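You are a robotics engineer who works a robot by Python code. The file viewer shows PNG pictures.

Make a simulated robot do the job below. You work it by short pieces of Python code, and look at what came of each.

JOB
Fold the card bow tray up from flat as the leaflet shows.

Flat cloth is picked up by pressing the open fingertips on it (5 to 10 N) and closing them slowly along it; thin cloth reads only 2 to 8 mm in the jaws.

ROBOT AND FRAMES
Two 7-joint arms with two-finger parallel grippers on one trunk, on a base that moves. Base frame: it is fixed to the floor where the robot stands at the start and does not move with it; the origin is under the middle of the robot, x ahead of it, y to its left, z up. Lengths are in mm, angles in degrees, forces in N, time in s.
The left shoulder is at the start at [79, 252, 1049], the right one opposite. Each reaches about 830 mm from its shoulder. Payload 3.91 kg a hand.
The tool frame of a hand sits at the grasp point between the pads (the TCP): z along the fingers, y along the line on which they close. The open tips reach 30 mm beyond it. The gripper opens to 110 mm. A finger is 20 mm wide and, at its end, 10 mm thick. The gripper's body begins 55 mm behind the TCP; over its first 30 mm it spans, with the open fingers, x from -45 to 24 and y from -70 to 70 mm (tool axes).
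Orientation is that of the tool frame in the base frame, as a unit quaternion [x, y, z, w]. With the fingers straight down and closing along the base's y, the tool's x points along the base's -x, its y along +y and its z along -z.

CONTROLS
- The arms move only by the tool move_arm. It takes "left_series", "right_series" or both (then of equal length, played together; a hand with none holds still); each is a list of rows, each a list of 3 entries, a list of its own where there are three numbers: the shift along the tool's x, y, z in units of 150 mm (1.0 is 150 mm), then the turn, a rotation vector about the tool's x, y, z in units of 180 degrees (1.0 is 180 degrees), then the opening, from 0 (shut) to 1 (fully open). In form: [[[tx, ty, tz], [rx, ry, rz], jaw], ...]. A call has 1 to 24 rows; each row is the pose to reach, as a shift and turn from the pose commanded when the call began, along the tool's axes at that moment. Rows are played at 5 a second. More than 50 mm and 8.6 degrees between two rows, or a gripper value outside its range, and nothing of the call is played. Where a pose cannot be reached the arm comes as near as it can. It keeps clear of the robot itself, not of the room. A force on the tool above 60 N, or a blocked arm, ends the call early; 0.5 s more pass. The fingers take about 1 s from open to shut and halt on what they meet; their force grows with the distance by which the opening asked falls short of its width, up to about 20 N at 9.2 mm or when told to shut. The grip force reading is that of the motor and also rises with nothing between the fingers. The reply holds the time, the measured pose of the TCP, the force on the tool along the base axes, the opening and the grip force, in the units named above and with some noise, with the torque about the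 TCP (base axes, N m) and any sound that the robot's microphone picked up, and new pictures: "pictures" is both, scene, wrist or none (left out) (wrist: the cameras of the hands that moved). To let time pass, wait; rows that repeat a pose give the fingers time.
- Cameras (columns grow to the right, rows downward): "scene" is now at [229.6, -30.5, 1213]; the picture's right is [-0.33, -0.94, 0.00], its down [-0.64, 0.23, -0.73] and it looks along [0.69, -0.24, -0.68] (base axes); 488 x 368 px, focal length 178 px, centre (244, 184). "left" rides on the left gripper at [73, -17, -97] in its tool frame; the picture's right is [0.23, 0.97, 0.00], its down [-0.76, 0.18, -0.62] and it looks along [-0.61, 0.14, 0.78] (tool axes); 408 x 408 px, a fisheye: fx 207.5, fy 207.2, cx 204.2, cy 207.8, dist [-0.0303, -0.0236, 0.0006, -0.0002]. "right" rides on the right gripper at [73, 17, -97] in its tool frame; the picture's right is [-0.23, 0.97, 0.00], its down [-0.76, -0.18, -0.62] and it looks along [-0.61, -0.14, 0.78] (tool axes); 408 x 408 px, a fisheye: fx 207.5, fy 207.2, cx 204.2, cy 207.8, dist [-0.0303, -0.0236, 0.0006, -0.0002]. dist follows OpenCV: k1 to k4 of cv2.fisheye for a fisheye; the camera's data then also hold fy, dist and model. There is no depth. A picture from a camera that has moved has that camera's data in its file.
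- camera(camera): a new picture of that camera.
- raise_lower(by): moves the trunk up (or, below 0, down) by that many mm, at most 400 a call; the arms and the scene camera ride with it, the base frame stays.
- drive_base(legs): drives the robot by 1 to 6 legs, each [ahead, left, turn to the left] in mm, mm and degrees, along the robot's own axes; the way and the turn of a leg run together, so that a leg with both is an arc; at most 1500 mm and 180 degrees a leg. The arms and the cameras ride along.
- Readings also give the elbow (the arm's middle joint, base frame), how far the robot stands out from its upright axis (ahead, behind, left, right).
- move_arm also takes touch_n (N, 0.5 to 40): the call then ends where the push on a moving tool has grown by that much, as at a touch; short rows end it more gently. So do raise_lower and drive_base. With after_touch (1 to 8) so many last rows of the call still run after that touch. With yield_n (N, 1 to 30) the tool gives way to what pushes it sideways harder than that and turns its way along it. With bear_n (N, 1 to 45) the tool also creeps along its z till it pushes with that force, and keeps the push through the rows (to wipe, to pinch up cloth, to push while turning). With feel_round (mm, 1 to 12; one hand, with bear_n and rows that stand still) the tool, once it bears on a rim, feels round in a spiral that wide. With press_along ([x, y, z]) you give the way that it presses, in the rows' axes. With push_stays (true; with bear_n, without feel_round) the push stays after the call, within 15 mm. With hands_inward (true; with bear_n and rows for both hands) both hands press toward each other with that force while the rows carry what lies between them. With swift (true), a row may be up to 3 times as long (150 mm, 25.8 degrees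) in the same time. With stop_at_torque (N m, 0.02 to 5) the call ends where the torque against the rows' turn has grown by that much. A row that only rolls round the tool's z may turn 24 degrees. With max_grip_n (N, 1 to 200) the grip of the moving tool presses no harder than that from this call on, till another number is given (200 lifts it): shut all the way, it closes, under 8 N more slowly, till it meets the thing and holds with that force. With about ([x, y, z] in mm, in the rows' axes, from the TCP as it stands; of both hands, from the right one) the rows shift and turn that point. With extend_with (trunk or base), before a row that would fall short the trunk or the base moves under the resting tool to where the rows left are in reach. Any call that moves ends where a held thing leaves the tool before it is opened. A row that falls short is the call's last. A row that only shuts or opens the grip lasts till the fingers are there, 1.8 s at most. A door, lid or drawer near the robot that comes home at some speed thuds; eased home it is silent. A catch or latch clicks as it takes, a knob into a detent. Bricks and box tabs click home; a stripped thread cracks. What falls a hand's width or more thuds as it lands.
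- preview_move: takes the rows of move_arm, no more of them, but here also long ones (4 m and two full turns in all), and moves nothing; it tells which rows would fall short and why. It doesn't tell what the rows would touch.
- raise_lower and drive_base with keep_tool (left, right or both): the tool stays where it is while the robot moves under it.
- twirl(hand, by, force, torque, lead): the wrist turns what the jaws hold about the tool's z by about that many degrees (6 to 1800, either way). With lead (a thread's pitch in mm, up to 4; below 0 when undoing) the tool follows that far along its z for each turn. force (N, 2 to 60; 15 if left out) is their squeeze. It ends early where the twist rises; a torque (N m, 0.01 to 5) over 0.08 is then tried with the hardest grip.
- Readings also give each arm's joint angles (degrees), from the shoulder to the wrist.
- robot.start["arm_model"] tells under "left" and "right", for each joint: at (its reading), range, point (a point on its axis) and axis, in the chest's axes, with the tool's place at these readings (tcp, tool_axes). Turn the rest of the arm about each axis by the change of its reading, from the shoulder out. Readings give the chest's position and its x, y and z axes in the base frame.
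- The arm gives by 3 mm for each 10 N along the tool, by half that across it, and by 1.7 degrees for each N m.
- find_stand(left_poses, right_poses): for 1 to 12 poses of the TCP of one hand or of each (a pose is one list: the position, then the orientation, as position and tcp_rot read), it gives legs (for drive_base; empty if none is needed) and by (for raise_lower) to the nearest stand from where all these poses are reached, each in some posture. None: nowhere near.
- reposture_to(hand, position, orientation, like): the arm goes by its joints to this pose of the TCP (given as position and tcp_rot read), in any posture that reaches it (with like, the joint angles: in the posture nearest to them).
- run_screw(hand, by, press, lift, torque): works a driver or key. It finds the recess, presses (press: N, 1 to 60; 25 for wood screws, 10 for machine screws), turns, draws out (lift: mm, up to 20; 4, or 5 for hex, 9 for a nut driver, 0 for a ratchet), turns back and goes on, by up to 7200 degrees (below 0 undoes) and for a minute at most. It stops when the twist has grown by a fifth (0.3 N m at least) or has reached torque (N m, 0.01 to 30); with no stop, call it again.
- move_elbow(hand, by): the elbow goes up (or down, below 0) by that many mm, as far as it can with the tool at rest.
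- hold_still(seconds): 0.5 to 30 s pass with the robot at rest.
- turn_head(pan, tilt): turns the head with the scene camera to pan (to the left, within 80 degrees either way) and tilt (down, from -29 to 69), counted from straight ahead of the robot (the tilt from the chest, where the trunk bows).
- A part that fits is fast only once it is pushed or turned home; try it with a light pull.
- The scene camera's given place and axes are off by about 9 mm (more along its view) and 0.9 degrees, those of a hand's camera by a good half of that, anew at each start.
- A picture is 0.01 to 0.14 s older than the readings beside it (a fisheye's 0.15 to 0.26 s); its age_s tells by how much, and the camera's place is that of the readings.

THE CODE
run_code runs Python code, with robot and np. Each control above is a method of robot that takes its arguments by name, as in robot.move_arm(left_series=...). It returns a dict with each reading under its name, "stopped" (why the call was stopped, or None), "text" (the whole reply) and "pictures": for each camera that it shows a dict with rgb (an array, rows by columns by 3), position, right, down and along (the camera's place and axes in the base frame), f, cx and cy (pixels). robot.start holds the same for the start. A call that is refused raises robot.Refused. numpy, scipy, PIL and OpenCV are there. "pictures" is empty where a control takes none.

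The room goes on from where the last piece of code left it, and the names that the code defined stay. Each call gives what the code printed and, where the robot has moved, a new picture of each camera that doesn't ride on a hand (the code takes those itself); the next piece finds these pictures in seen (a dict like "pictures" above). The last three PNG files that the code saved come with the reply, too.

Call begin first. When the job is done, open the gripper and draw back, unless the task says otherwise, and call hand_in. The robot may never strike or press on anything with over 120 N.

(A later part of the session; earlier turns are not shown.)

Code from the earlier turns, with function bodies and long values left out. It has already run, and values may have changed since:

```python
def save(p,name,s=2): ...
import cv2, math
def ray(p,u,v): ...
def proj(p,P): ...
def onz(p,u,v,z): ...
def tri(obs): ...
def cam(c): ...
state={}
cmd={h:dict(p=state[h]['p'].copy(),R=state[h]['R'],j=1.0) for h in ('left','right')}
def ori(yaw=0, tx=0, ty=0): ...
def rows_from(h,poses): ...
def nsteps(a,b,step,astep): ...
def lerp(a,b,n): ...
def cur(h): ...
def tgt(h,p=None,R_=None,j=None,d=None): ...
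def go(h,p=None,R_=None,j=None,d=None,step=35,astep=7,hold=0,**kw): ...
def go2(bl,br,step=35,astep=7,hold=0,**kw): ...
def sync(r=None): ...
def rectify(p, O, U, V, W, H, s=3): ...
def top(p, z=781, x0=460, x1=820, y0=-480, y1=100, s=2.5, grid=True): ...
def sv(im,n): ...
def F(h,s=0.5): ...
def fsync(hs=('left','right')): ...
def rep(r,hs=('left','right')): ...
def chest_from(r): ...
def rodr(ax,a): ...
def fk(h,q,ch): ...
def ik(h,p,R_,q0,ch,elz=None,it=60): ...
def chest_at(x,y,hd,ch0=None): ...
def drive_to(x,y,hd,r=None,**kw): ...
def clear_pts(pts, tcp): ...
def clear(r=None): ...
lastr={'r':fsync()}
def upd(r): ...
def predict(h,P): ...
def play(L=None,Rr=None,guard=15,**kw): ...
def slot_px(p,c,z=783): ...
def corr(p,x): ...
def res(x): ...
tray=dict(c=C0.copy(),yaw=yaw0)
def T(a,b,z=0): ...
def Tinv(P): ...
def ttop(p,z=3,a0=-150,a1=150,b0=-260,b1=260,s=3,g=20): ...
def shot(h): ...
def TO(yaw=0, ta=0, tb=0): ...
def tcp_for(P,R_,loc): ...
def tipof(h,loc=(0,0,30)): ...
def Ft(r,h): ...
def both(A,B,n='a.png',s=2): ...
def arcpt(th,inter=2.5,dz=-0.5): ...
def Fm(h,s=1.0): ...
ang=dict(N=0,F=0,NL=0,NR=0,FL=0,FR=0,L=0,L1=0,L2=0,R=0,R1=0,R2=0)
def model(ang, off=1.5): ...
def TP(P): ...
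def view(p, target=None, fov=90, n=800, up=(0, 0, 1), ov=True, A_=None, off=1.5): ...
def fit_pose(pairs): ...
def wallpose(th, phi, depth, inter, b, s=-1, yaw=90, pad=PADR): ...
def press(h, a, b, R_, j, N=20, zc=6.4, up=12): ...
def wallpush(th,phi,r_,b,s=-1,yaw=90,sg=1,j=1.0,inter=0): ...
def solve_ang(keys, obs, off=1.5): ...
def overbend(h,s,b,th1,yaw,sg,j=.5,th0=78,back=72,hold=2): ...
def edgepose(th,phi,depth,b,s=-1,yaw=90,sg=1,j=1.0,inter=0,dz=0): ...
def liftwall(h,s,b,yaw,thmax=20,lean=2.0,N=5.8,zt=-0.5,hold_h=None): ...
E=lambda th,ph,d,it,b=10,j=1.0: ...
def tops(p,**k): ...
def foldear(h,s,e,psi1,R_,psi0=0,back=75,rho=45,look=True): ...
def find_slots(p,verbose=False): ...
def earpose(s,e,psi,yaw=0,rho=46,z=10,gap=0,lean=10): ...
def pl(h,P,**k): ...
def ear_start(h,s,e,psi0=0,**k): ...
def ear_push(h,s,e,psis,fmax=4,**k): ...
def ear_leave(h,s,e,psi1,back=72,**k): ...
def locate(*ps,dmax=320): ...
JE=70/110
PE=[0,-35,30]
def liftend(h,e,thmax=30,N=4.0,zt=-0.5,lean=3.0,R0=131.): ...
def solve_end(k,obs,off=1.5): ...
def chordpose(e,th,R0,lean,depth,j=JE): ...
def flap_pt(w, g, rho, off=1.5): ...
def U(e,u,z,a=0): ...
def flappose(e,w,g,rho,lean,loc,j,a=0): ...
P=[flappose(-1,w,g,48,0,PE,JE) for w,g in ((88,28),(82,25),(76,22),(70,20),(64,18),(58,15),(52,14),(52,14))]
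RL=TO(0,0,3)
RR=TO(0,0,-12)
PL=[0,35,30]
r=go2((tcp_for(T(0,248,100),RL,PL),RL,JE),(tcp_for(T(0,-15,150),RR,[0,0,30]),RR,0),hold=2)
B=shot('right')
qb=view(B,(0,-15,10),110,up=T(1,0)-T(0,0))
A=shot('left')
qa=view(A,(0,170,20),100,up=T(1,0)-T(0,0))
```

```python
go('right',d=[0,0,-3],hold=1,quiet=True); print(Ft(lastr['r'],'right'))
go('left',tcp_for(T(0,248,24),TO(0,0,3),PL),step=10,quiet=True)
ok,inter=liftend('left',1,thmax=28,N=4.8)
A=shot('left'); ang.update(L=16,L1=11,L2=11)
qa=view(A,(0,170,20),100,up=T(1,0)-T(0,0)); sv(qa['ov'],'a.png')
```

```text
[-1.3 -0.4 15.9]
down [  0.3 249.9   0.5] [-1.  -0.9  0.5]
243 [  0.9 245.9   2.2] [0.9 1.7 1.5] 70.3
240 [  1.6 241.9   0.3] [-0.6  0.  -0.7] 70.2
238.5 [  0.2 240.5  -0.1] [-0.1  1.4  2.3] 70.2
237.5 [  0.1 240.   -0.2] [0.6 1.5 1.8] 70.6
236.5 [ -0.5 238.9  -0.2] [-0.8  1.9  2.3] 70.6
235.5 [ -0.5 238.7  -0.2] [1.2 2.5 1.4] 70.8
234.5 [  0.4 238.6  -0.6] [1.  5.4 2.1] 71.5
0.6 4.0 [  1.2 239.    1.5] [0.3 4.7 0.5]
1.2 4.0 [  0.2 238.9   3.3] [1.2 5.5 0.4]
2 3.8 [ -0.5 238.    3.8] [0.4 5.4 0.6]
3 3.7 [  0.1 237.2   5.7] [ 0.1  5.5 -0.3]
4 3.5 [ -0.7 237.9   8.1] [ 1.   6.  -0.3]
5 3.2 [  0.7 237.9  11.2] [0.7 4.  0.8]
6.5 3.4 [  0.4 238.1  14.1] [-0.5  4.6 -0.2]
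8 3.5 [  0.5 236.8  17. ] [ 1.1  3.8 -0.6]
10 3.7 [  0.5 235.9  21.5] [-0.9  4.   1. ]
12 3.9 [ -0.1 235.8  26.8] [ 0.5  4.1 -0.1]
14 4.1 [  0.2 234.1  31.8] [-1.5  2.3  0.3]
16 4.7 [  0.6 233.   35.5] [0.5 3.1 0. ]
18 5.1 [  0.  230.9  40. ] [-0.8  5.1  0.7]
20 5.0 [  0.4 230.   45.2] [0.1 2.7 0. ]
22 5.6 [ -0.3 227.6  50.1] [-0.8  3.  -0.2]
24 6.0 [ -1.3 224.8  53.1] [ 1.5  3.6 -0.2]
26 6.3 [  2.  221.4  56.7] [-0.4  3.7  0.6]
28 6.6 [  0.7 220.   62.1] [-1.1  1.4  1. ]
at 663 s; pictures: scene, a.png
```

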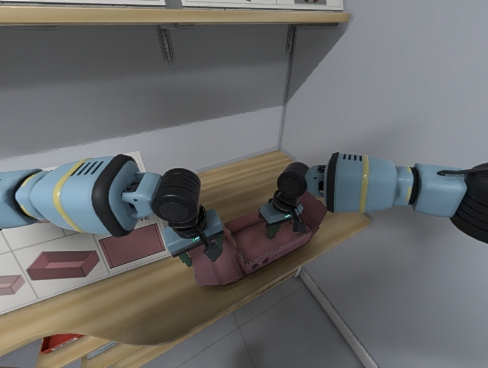

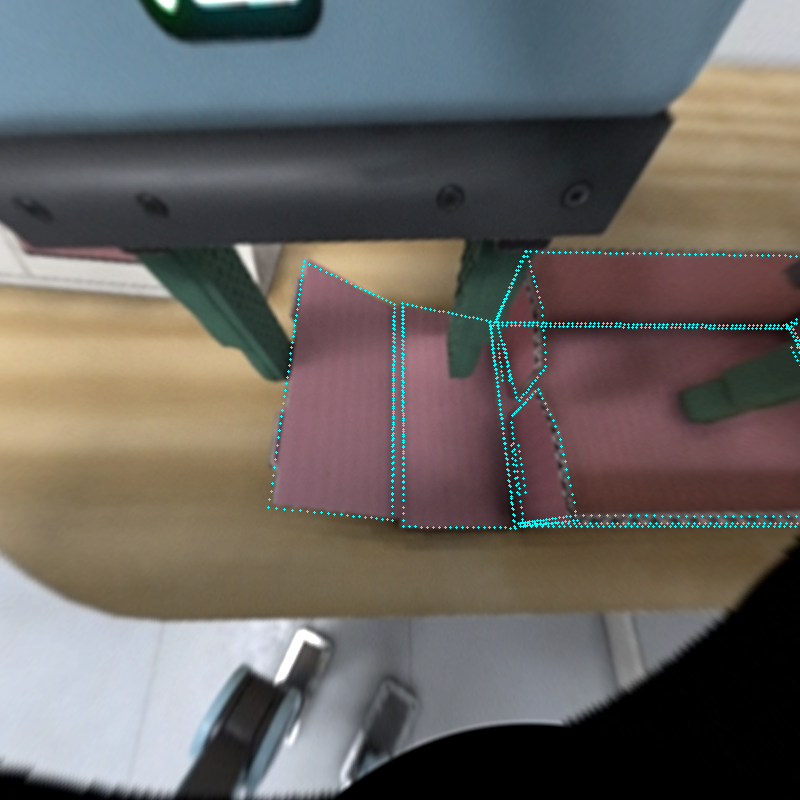

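```python
tray['c']=tray['c']+(T(0,1.2)-T(0,0))[:2]
P=[chordpose(1,th,R0,ln,d) for th,R0,ln,d in ((30.5,124.5,3.5,0),(33,125,4,0.5),(36,125,6,1),(39,125,8,1),(42,125,10,1.5),(46,125,12,2),(50,125.5,14,3),(54,126,15,5),(58,126,15,8),(62,126,15,11),(66,125.5,13,12),(70,125,11,12),(74,125,9,12),(74,125,9,12))]
print(predict('left',P))
for i in range(0,len(P),2):
    r=play(P[i:i+2],None,quiet=True); print(i,tipof('left',PL),Ft(r,'left'))
P=[chordpose(1,th,R0,ln,d) for th,R0,ln,d in ((68,127,10,12),(60,130,10,12),(52,133,10,12),(45,136,10,12),(45,136,10,12))]
play(P,None,quiet=True)
A=shot('left'); ang.update(L=42,L1=7,L2=7)
qa=view(A,(0,170,40),100,up=T(1,0)-T(0,0)); sv(qa['ov'],'a.png')
```

```text
({'wall': 432, 'leaf': 115, 'shelf': 119, 'table': 112}, 24, np.float64(0.0), array([124.3,  23.9, -91. , 108.2,  90.3, -81.1, 111.6]), array([ 588.4,  250.7, 1113.4]))
0 [  0.7 215.3  69.3] [-0.3  1.9  0.1]
2 [  1.5 206.4  80.3] [-0.5  0.9  0. ]
4 [  0.6 195.8  89.4] [0.2 2.1 0.7]
6 [  0.1 182.7 101.1] [ 0.9  1.3 -0.1]
8 [ -0.5 165.2 102.9] [0.4 1.3 1.9]
10 [ -0.3 150.5 107.7] [-0.5  0.3  0.8]
12 [ -1.  141.5 110.1] [-0.   0.5  0.5]
at 670 s; pictures: scene, a.png
```

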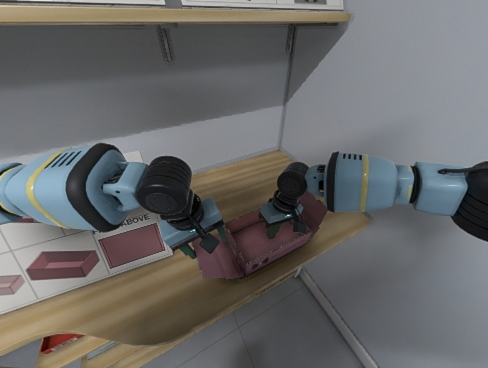

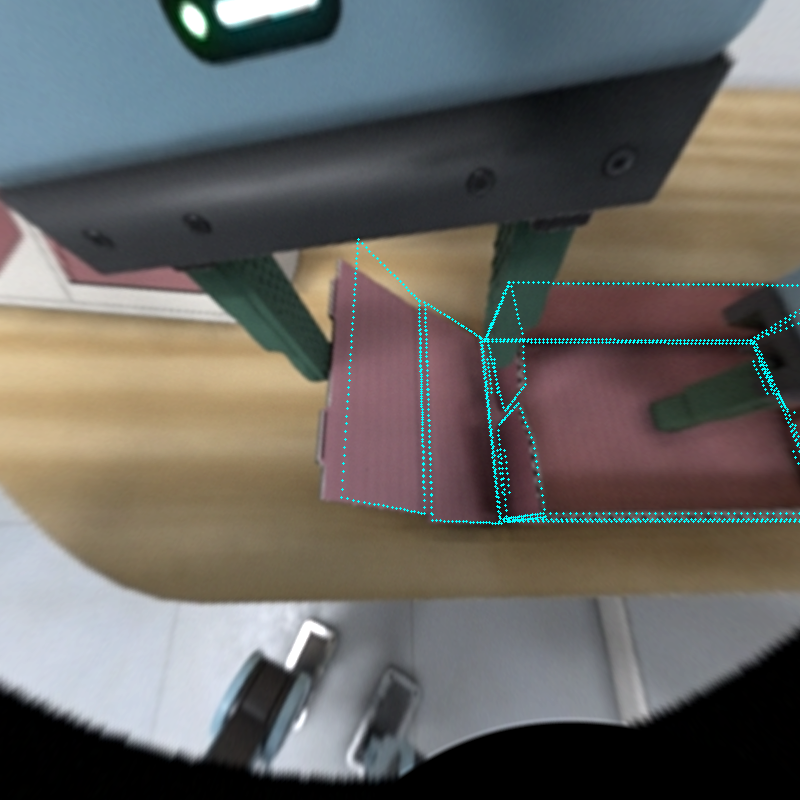

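```python
go('left',d=[0,0,35],step=12,quiet=True)
TIPL=[0,-10,30]
def chord2(e,th,R0,lean,depth):
    t=math.radians(th); R_=TO(0,0,e*lean)
    return (tcp_for(T(0,e*(107.5+R0*math.cos(t)),1.5+R0*math.sin(t)),R_,[0,-e*10,30-depth]),R_,0.0)
p0=chord2(1,40,140,18,14)
go('left',p0[0]+[0,0,45],p0[1],j=0,step=15,hold=2,quiet=True); go('left',p0[0],step=12,hold=1,quiet=True); fsync(['left'])
P=[chord2(1,th,R0,ln,d) for th,R0,ln,d in ((42,133,18,12),(45,130,18,12),(49,129,18,12),(53,128.5,18,12),(57,128,17,12),(61,127.5,15,12),(65,127,13,12),(69,126.5,11,12),(73,126,9,12))]
P+=[flappose(1,w,g,46,ln,TIPL,0.0) for w,g,ln in ((66,26,8),(70,26,7),(74,27,6),(78,27,5),(82,28,5),(86,28,5),(89,29,5),(92,30,5),(94,32,5),(94,32,5),(94,32,5))]
print(predict('left',P))
for i in range(0,len(P),4):
    r=play(P[i:i+4],None,quiet=True); print(i,tipof('left',TIPL),Ft(r,'left'))
A=shot('left'); ang.update(L=90,L1=18,L2=18)
qa=view(A,(0,100,60),100,up=T(1,0)-T(0,0)); upd(robot.hold_still(seconds=2))
P=[flappose(1,w,g,46,5,TIPL,0.0) for w,g in ((88,28),(82,25),(76,22),(70,20),(64,18),(58,15),(52,14),(52,14))]
play(P,None,quiet=True)
A=shot('left'); ang.update(L=62,L1=10,L2=10)
qa2=view(A,(0,130,60),100,up=T(1,0)-T(0,0)); sv(np.hstack([qa['ov'],qa2['ov']]),'a.png')
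```

```text
({'wall': 404, 'leaf': 109, 'shelf': 121, 'table': 116}, 13, np.float64(0.0), array([122.1,  17.8, -90.6, 100.7,  90.3, -85. , 110. ]), array([ 578.3,  217.6, 1108.6]))
0 [  0.8 181.   94.1] [3.2 3.  3.7]
4 [  1.5 150.7 107. ] [2.6 1.5 2.6]
8 [ -0.6 117.7 114.7] [0.6 0.8 2. ]
12 [ -0.1  87.8 114.2] [0.  0.8 1.1]
16 [ -1.1  75.8 109.8] [-0.7  0.3  1.8]
at 685 s; pictures: scene, a.png
```

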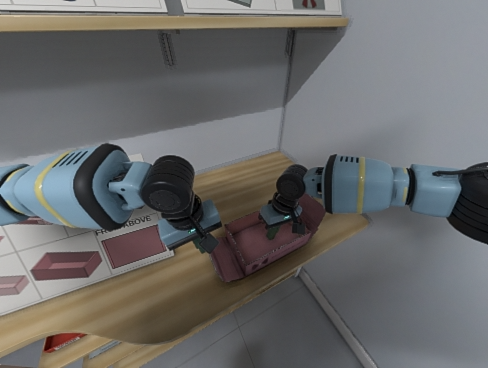

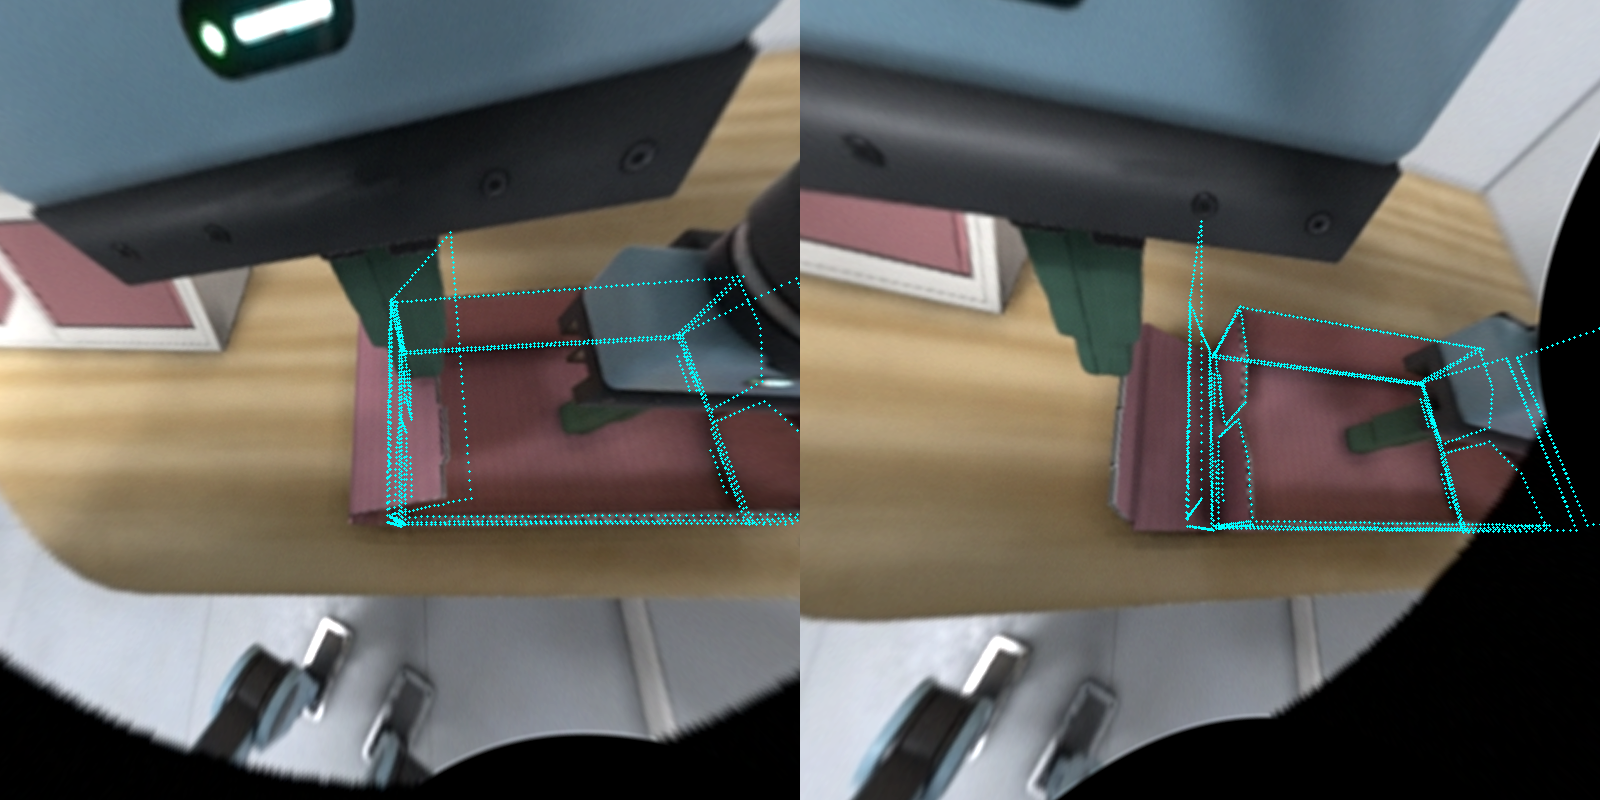

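```python
print(Fm('left',0.5))
go('left',d=[0,0,45],step=6,hold=2,quiet=True)
A=shot('left'); ang.update(L=40,L1=16,L2=16)
qa=view(A,(0,140,50),70,up=T(1,0)-T(0,0)); sv(np.hstack([qa['ov'],qa['rgb']]),'a.png')
```

```text
[-1.2 -0.4  2.1]
at 688 s; pictures: scene, a.png
```

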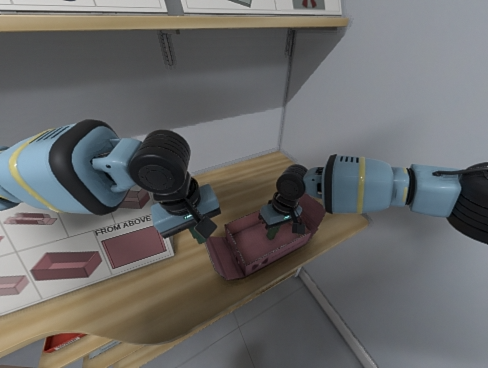

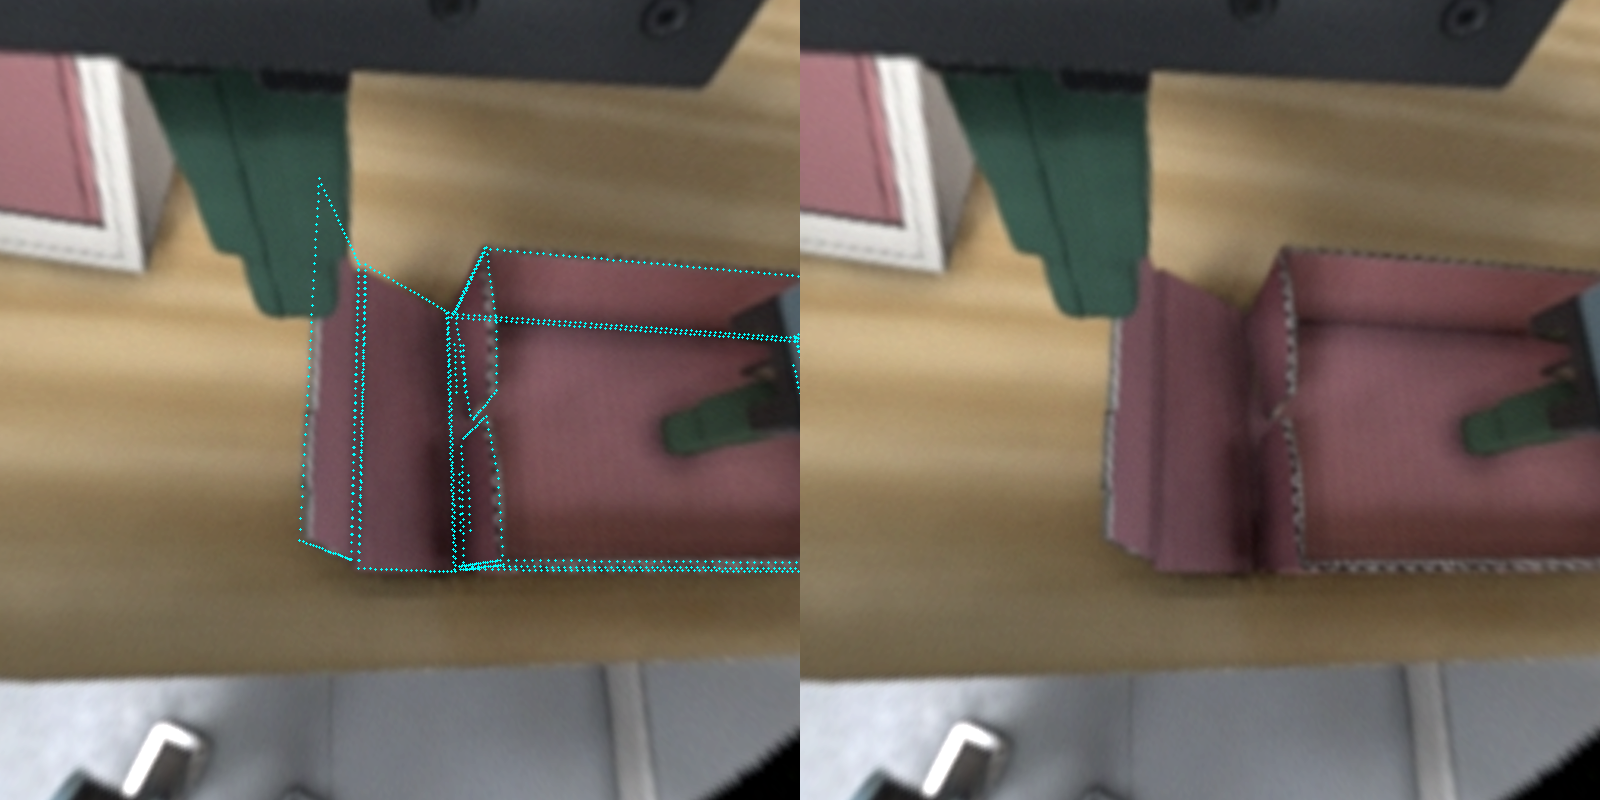

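```python
ang.update(L=40,L1=18,L2=18)
p0=chord2(1,34,76,24,9)
go('left',p0[0]+p0[1].apply([0,0,-95.]),p0[1],step=15,hold=1,quiet=True); go('left',p0[0],step=12,hold=1,quiet=True); print(Ft(lastr['r'],'left'))
P=[chord2(1,th,R0,ln,d) for th,R0,ln,d in ((36,70,24,9),(38,66,24,9),(42,64.5,24,9),(47,64,24,9),(52,64,23,9),(57,64,22,9),(62,64,20,9),(67,64,18,9),(72,64,15,9),(77,64,12,9),(81,64,9,9),(85,64,6,9),(88,64,4,9),(90,64,3,9),(91,64,3,9),(91,64,3,9))]
print(predict('left',P))
for i in range(0,len(P),2):
    r=play(P[i:i+2],None,quiet=True); f=Ft(r,'left'); print(i,tipof('left',TIPL),f)
    if np.linalg.norm(f)>6: break
A=shot('left'); ang.update(L=90)
qa=view(A,(0,90,50),90,up=T(1,0)-T(0,0)); sv(np.hstack([qa['ov'],qa['rgb']]),'a.png')
```

```text
[-0.5 -0.2 -0.4]
({'wall': 431, 'leaf': 85, 'shelf': 149, 'table': 67}, 18, np.float64(0.1), array([118.1,  21.9, -93.6, 105.7,  85.8, -83.5, 111.2]), array([ 585.7,  238. , 1077.3]))
0 [ -1.1 155.5  31.6] [-0.4  0.6  0.4]
2 [ -0.2 148.5  39. ] [ 0.9 -0.3  0.3]
4 [  0.4 140.   45.2] [ 0.1  0.5 -0.6]
6 [ -1.5 129.9  51.8] [-0.4  0.8 -0.4]
8 [ -0.7 121.2  54.6] [ 1.4  1.6 -1.5]
10 [  0.7 113.7  55.4] [-0.1  1.4 -0.4]
12 [  0.7 109.   56.4] [-1.   0.7 -0.7]
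14 [  0.  106.4  56. ] [-1.   3.2 -0.9]
at 697 s; pictures: scene, a.png
```

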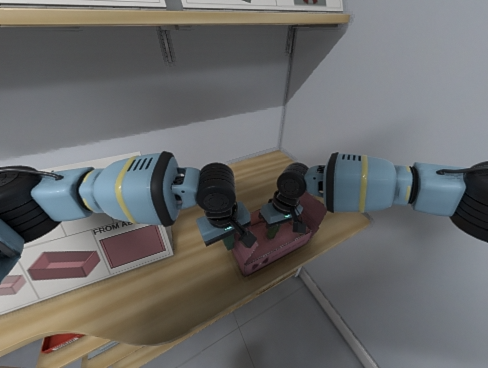

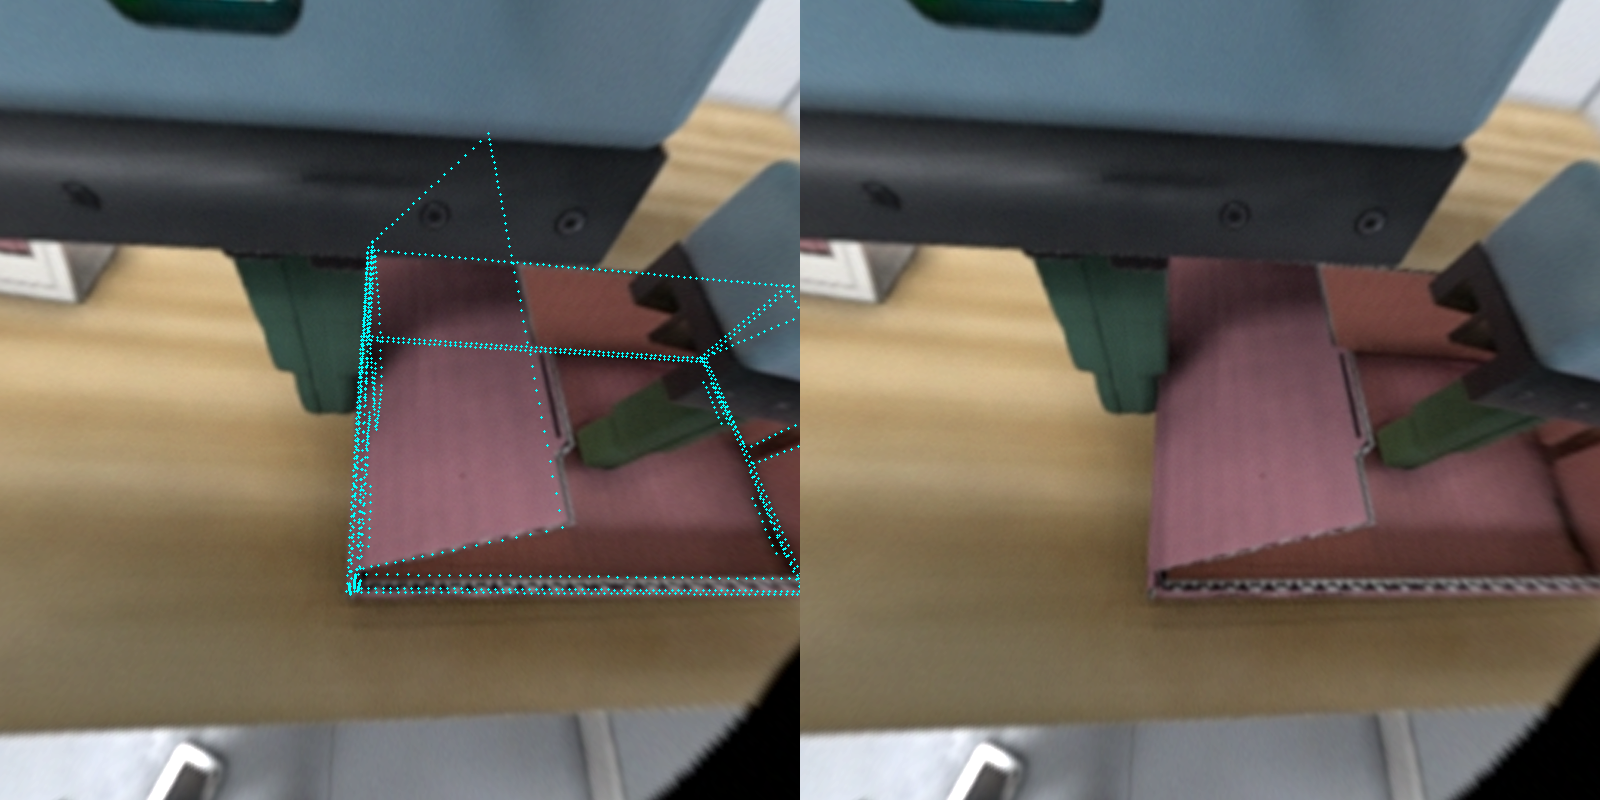

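```python
upd(robot.hold_still(seconds=2))
P=[chord2(1,th,R0,ln,d) for th,R0,ln,d in ((86,64,5,9),(80,64,8,9),(73,64,12,9),(66,64,15,9),(59,65,18,9),(52,67,20,9),(47,72,20,9))]
play(P,None,quiet=True); go('left',d=cmd['left']['R'].apply([0,0,-100.]),step=20,quiet=True)
go('right',d=[0,0,18],step=6,quiet=True)
RR=TO(0,0,-12); go('right',tcp_for(T(0,-28,17),RR,[0,0,30]),RR,step=8,hold=2,quiet=True); fsync(['right'])
press('right',0,-28,RR,0,17,zc=5.1)
RL=TO(0,0,5); go('left',tcp_for(T(0,175,145),RL,[0,0,30]),RL,j=60/110,step=20,hold=2,quiet=True); fsync(['left'])
A=shot('left'); ang.update(L=62)
qa=view(A,(0,110,60),70,up=T(1,0)-T(0,0)); sv(np.hstack([qa['ov'],qa['rgb']]),'a.png')
```

```text
press right [ -0.2 -28.7   2.9] [-3.  -0.2 13.7]
at 710 s; pictures: scene, a.png
```

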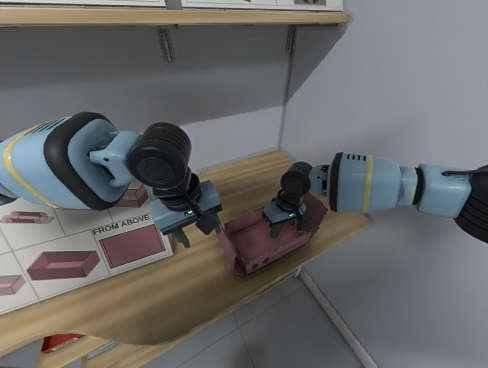

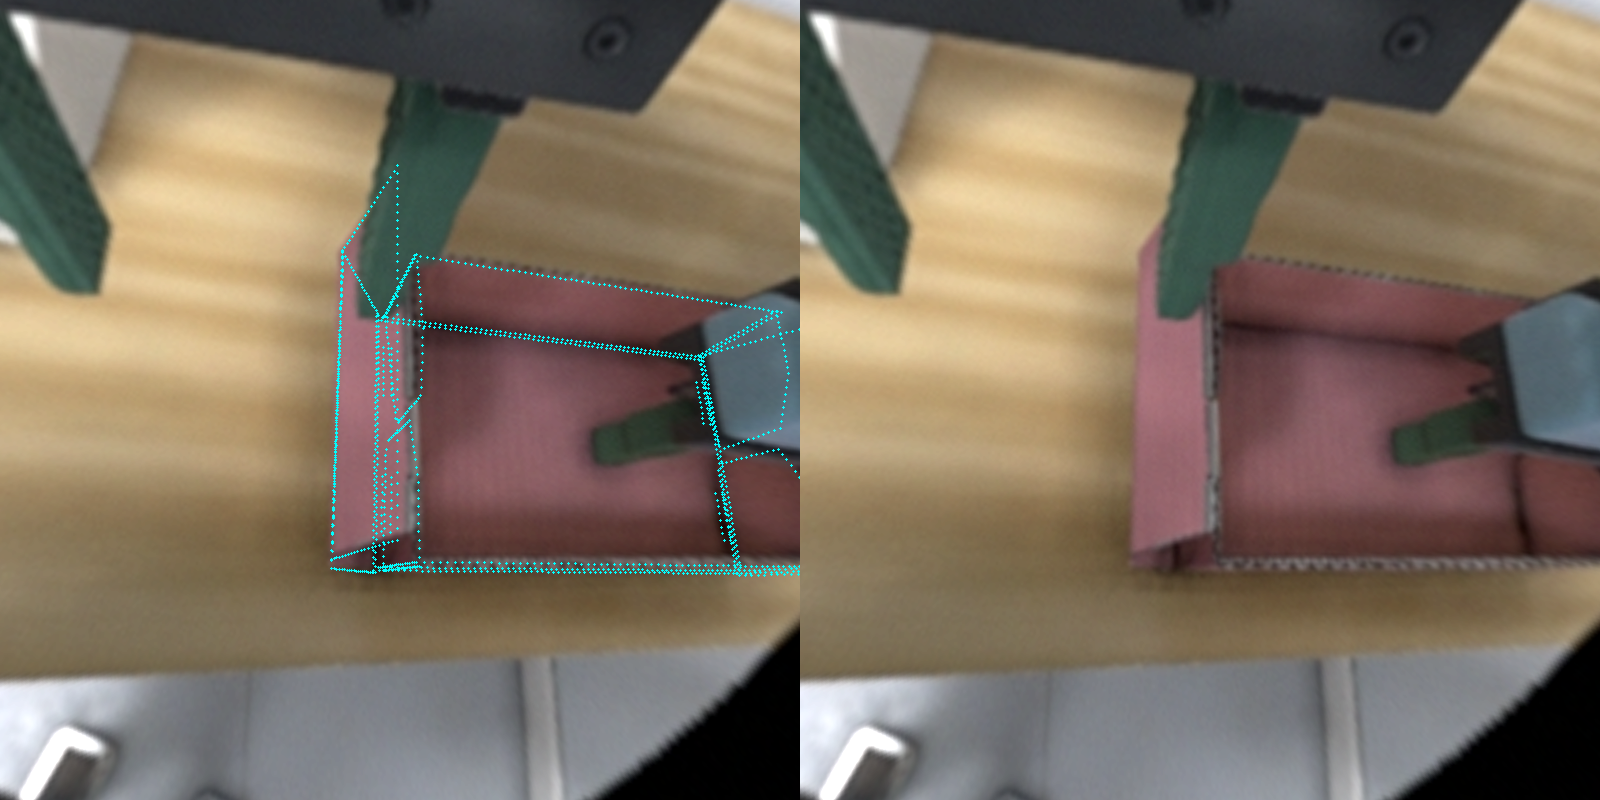

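```python
def rollpose(e,w,g,rho,lean,op,gap=0,a=0):
    # centre of the inner fingertip's end face near the flap's outer face
    R_=TO(0,0,e*lean); t=math.radians(w+g)
    u,z=flap_pt(w,g,rho,1.5+gap+5*abs(math.sin(t+math.radians(lean))))
    return (tcp_for(U(e,u,z,a),R_,[0,-e*(op/2+5),30]),R_,op/110)
def uz(h,e,op=None):
    op=state[h]['w'] if op is None else op
    o=[]
    for y in (-e*op/2,e*op/2):
        t=tipof(h,[0,y,30]); o.append((round(107.5-e*t[1],1),round(t[2],1)))
    return 'inner pad %s outer pad %s'%(tuple(map(float,o[0])),tuple(map(float,o[1])))
ang.update(L1=21,L2=21)
p0=rollpose(1,62,42,46,5,60,gap=10)
go('left',p0[0]+[0,0,35],p0[1],step=15,quiet=True); go('left',p0[0],step=10,hold=1,quiet=True); print(Ft(lastr['r'],'left'))
seq=[(62,42),(66,42),(70,42),(75,42),(80,42),(85,43),(89,45),(91,49),(91.5,55),(91.5,62),(91.5,69),(91.5,76),(91.5,83),(91.5,90)]
P=[rollpose(1,w,g,45,5,60) for w,g in seq]
print(predict('left',P))
for i in range(0,len(P),2):
    r=play(P[i:i+2],None,quiet=True); f=Ft(r,'left'); print(seq[i+1],uz('left',1),f)
    if np.linalg.norm(f)>7 or 'out of reach' in r['text']: break
A=shot('left'); ang.update(L=90,L1=45,L2=45)
qa=view(A,(0,80,50),80,up=T(1,0)-T(0,0)); sv(np.hstack([qa['ov'],qa['rgb']]),'a.png')
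```

```text
[ 0.6 -0.1 -0.7]
({'wall': 410, 'leaf': 113, 'shelf': 121, 'table': 113}, 27, np.float64(0.2), array([119. ,  19. , -93.3, 102.2,  86.4, -81.9, 110.6]), array([ 580.8,  222.2, 1086.2]))
(66, 42) inner pad (-21.8, 108.3) outer pad (-82.0, 103.3) [-1.2  0.2 -0.9]
(75, 42) inner pad (-4.8, 110.2) outer pad (-64.6, 105.2) [ 0.5  0.3 -0.4]
(85, 43) inner pad (16.1, 109.1) outer pad (-43.7, 104.1) [0.3 0.  0.1]
(91, 49) inner pad (32.1, 99.3) outer pad (-27.4, 94.5) [-0.4  2.7  0. ]
(91.5, 62) inner pad (40.2, 91.2) outer pad (-19.4, 86.2) [-0.5  2.1  0.6]
(91.5, 76) inner pad (44.4, 79.6) outer pad (-15.1, 74.6) [-0.8  1.6  1.4]
(91.5, 90) inner pad (47.8, 69.3) outer pad (-12.0, 64.1) [-1.3  0.7  2.8]
at 718 s; pictures: scene, a.png
```

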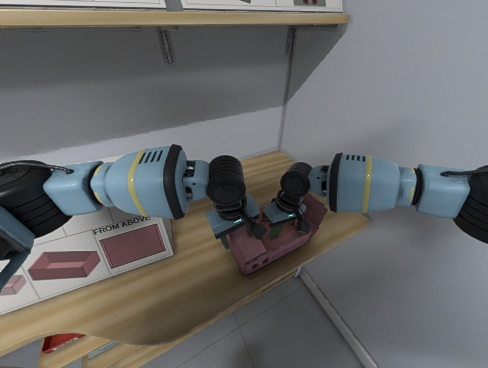

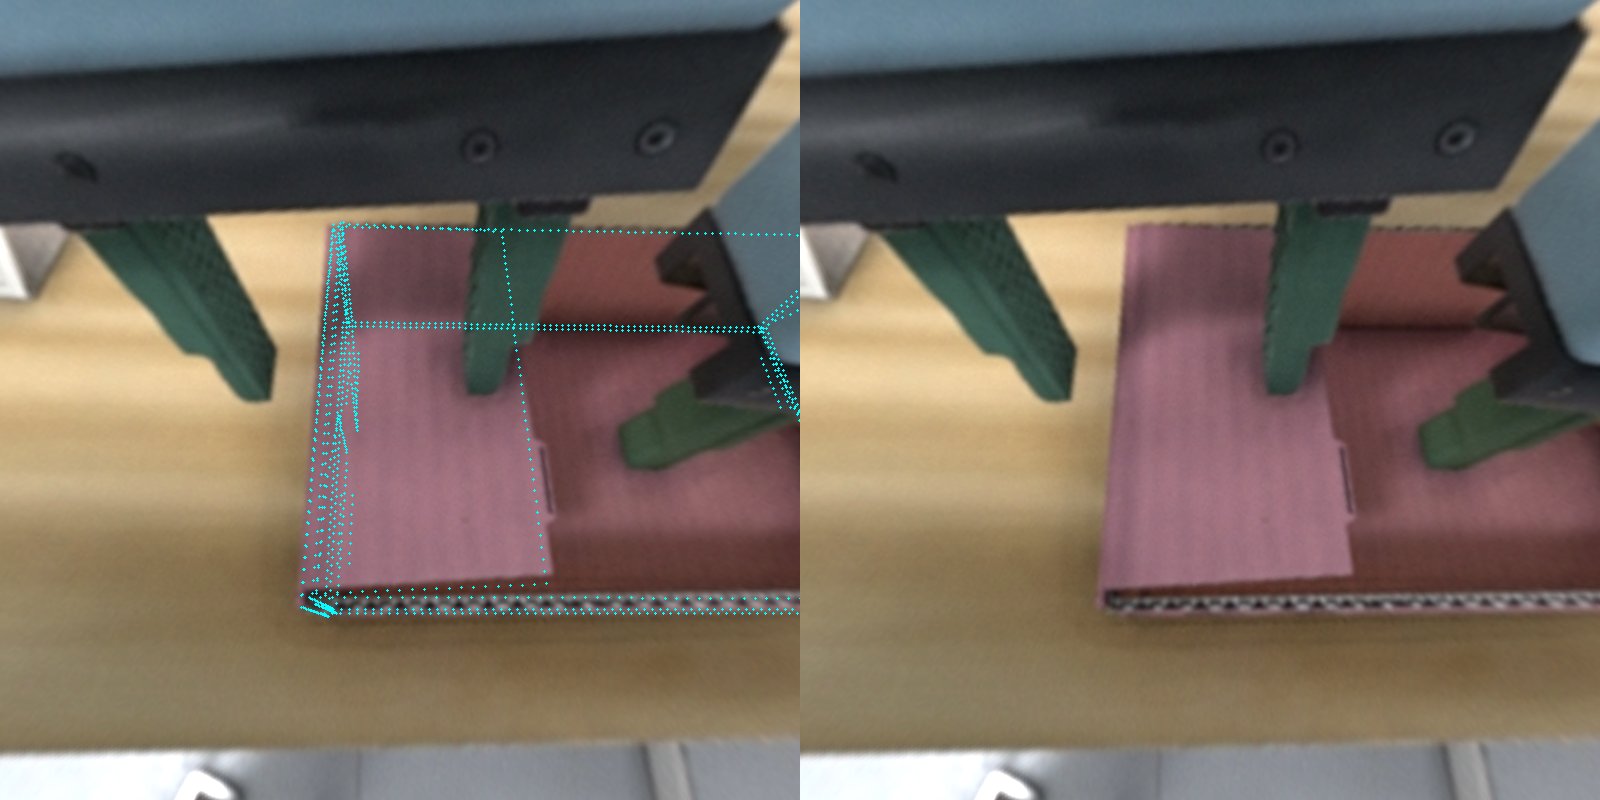

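```python
def pinchpose(e,g,rho,lean=0,uo=-1.5,a=0,op=None):
    R_=TO(0,0,e*lean); u,z=flap_pt(90,g,rho)
    if op is None: op=(u-uo)/math.cos(math.radians(lean))
    return (tcp_for(U(e,u,z,a),R_,[0,-e*op/2,30]),R_,op/110)
P=[pinchpose(1,g,42,5,op=60) for g in (96,101,106,106)]
r=play(P,None,quiet=True); print(uz('left',1),Ft(r,'left'))
for op in (56,52,48):
    r=play([pinchpose(1,106,42,5,op=op)]*2,None,quiet=True); print(op,r['left_width'],r['left_gripper_force'],uz('left',1),Ft(r,'left'))
A=shot('left'); ang.update(L=90,L1=53,L2=53)
qa=view(A,(0,80,50),80,up=T(1,0)-T(0,0)); sv(np.hstack([qa['ov'],qa['rgb']]),'a.png')
```

```text
inner pad (47.0, 57.8) outer pad (-13.0, 52.6) [ 0.5 -0.6  2.2]
56 56.6 0.1 inner pad (46.9, 57.3) outer pad (-9.4, 52.2) [-0.7  0.3  0.5]
52 52.6 0.3 inner pad (46.7, 58.5) outer pad (-5.7, 54.1) [ 0.1 -1.2  1.4]
48 48.3 0.3 inner pad (46.9, 57.6) outer pad (-1.2, 53.4) [ 1.3 -0.2  1.3]
at 721 s; pictures: scene, a.png
```

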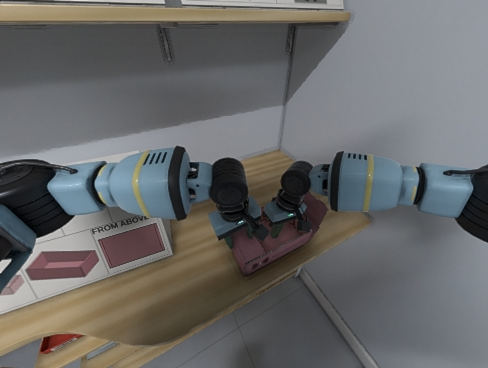

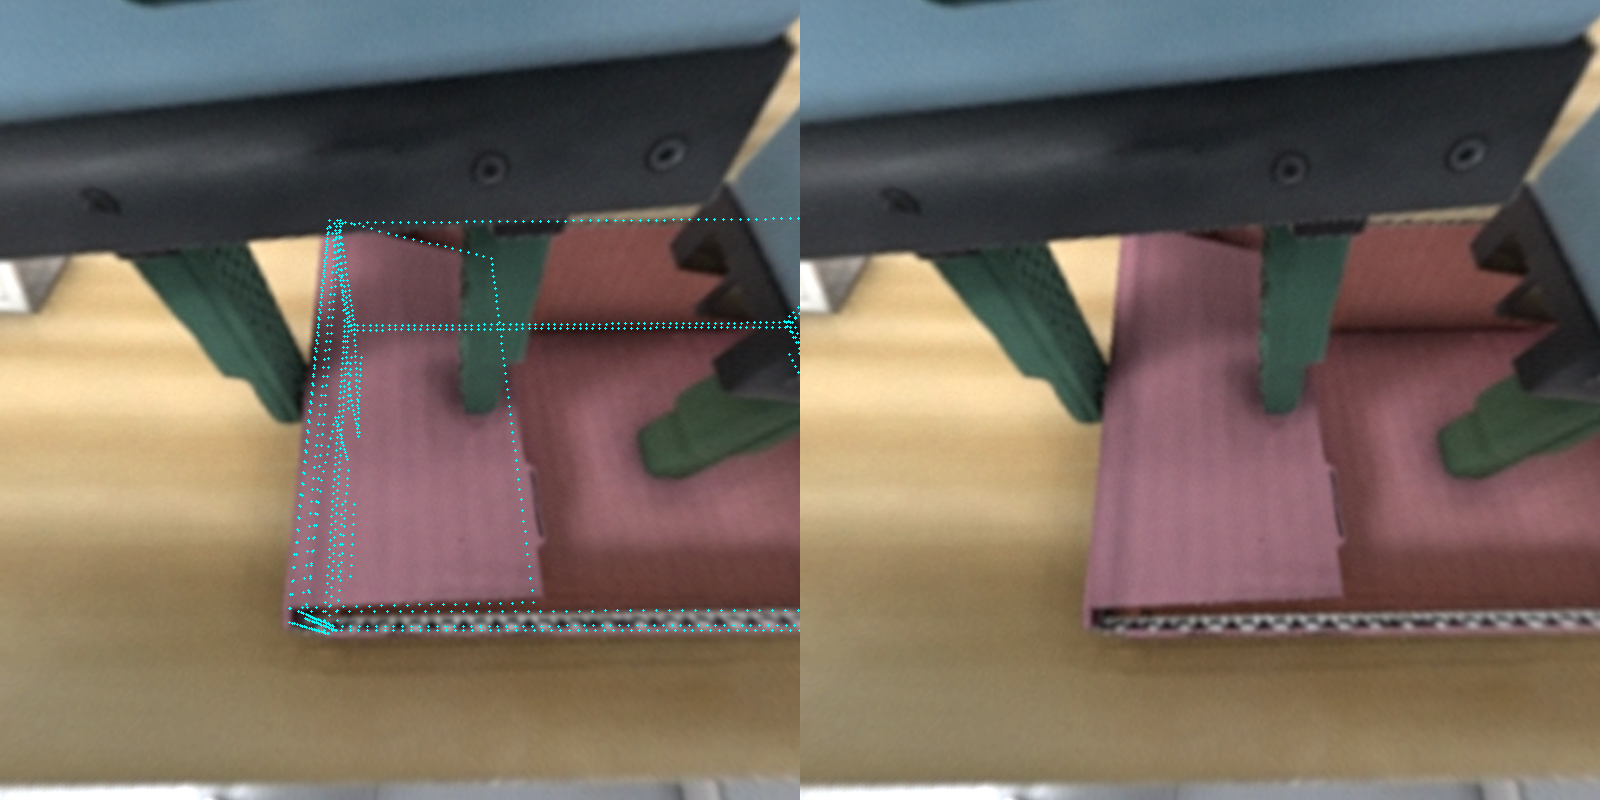

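```python
go('right',d=cmd['right']['R'].apply([0,0,-25.]),step=6,quiet=True)
go('right',d=cmd['right']['R'].apply([0,0,-115.]),step=20,quiet=True)
r=go('right',tcp_for(T(0,-75,160),TO(70,0,-20),[0,0,30]),TO(70,0,-20),j=1,step=20,hold=1); print(uz('left',1),Ft(r,'left'))
for g,ln in ((114,4),(122,3),(130,2),(137,1),(144,0),(150,0),(156,0),(162,0)):
    p=pinchpose(1,g,43,ln); r=play([p,p],None,quiet=True); print(g,round(p[2]*110,1),r['left_width'],r['left_gripper_force'],uz('left',1),Ft(r,'left'))
    if np.linalg.norm(Ft(r,'left'))>8 or r['left_gripper_force']>10: break
A=shot('left');B=shot('right'); ang.update(L=90,L1=g/2,L2=g/2)
qa=view(A,(0,90,40),80,up=T(1,0)-T(0,0)); qb=view(B,(0,90,30),45); sv(np.hstack([qa['ov'],qb['ov']]),'a.png')
```

```text
t 726.9 stopped: None
  right [458.9, -260.8, 968.1] z [0.03, 0.34, -0.94] y [-0.91, 0.4, 0.11] F [0.1, 0.5, 0.7] w 110.1 g 0.0 q [123, 35, -85, 85, 110, -88, -45] el [155, -396, 1108]
inner pad (47.5, 57.1) outer pad (-1.1, 52.9) [-0.3 -0.1  0.6]
114 47.0 47.3 1.7 inner pad (46.6, 50.2) outer pad (-0.6, 47.1) [-0.2 -0.4  1.6]
122 44.5 44.2 0.0 inner pad (42.7, 44.3) outer pad (-1.4, 42.0) [ 0.9 -0.9  1. ]
130 41.3 41.5 0.4 inner pad (40.7, 39.8) outer pad (-0.7, 38.5) [-1.1  0.3  1.8]
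137 38.0 38.2 1.1 inner pad (37.3, 36.0) outer pad (-0.8, 35.6) [-0.2 -0.   2.2]
144 34.2 34.7 1.0 inner pad (32.7, 31.0) outer pad (-2.0, 31.0) [-0.8 -1.3  1.9]
150 30.6 31.2 1.2 inner pad (30.6, 30.3) outer pad (-0.6, 30.3) [0.3 0.5 2.8]
156 26.7 27.9 1.4 inner pad (26.7, 27.5) outer pad (-1.2, 27.5) [ 0.3 -0.2  0.7]
162 22.6 23.6 1.3 inner pad (22.7, 25.4) outer pad (-0.9, 25.5) [-0.2 -0.7  2.8]
at 733 s; pictures: scene, a.png
```

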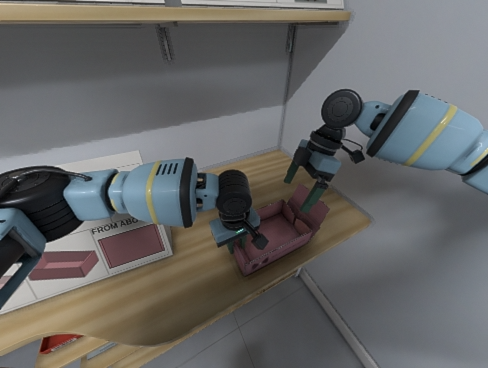

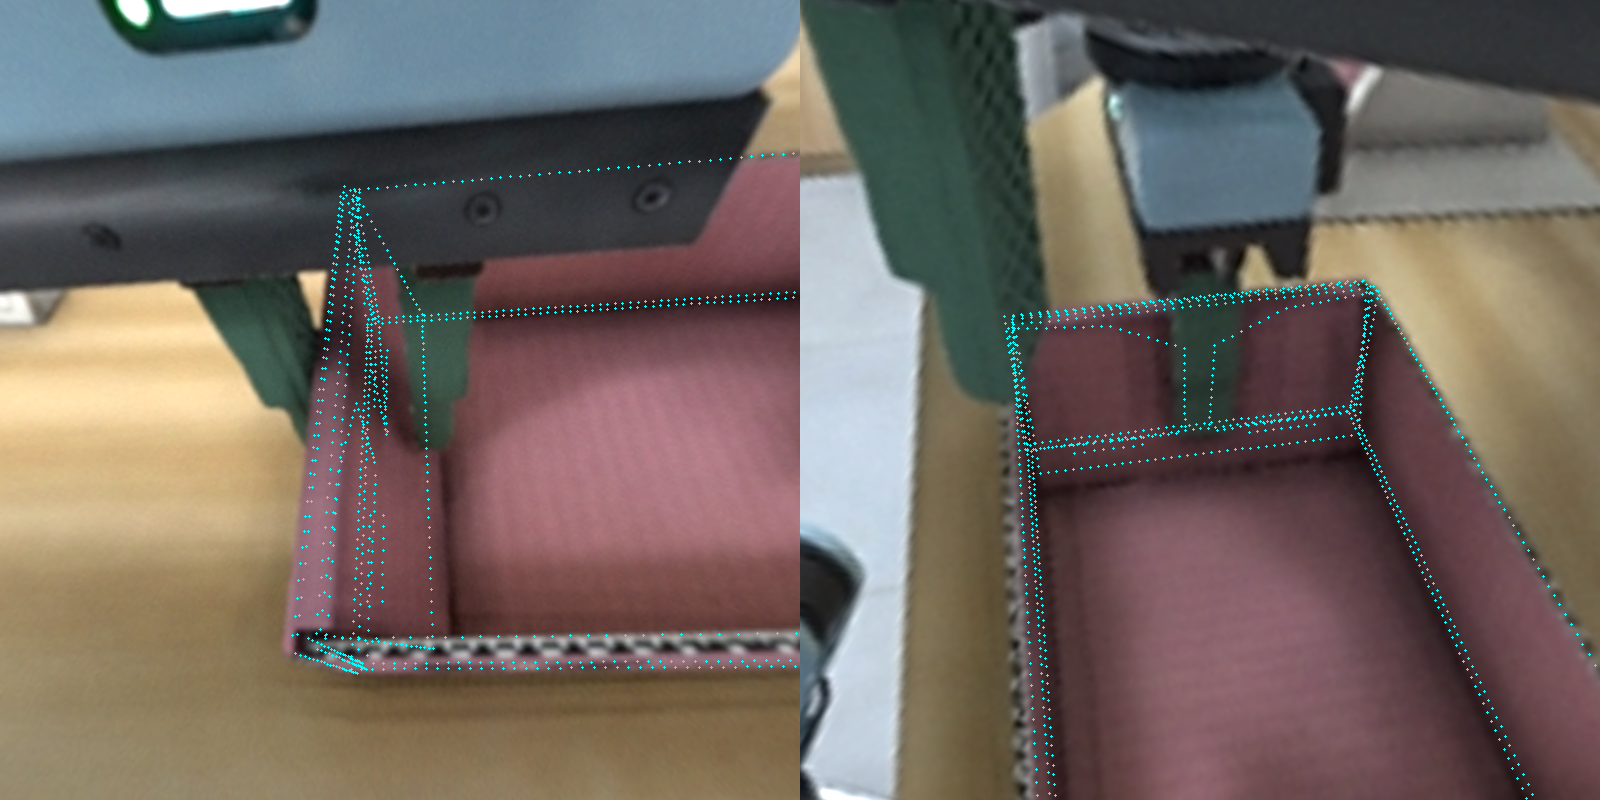

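```python
def fin(h,e,ops,z=22,uo=-1.5):
    R_=TO(0,0,0)
    for op in ops:
        w=max(op,9.5); p=(tcp_for(U(e,uo+w/2,z),R_,[0,0,30]),R_,op/110)
        r=pl(h,[p,p,p],quiet=True); print(op,r[h+'_width'],r[h+'_gripper_force'],uz(h,e),Ft(r,h),[l for l in r['text'].split('\n') if 'click' in l or 'sound' in l])
        if 'click' in r['text'] or np.linalg.norm(Ft(r,h))>8: break
    return r
r=fin('left',1,(19,15.5,12,8.5,5))
A=shot('left');B=shot('right'); ang.update(L=90,L1=90,L2=90)
qa=view(A,(0,90,40),80,up=T(1,0)-T(0,0)); qb=view(B,(0,90,30),45); sv(np.hstack([qa['rgb'],qb['rgb']]),'a.png')
```

```text
19 22.9 8.8 inner pad (22.4, 25.1) outer pad (-0.5, 24.9) [-0.4 -3.2 10.9] []
at 735 s; pictures: scene, a.png
```

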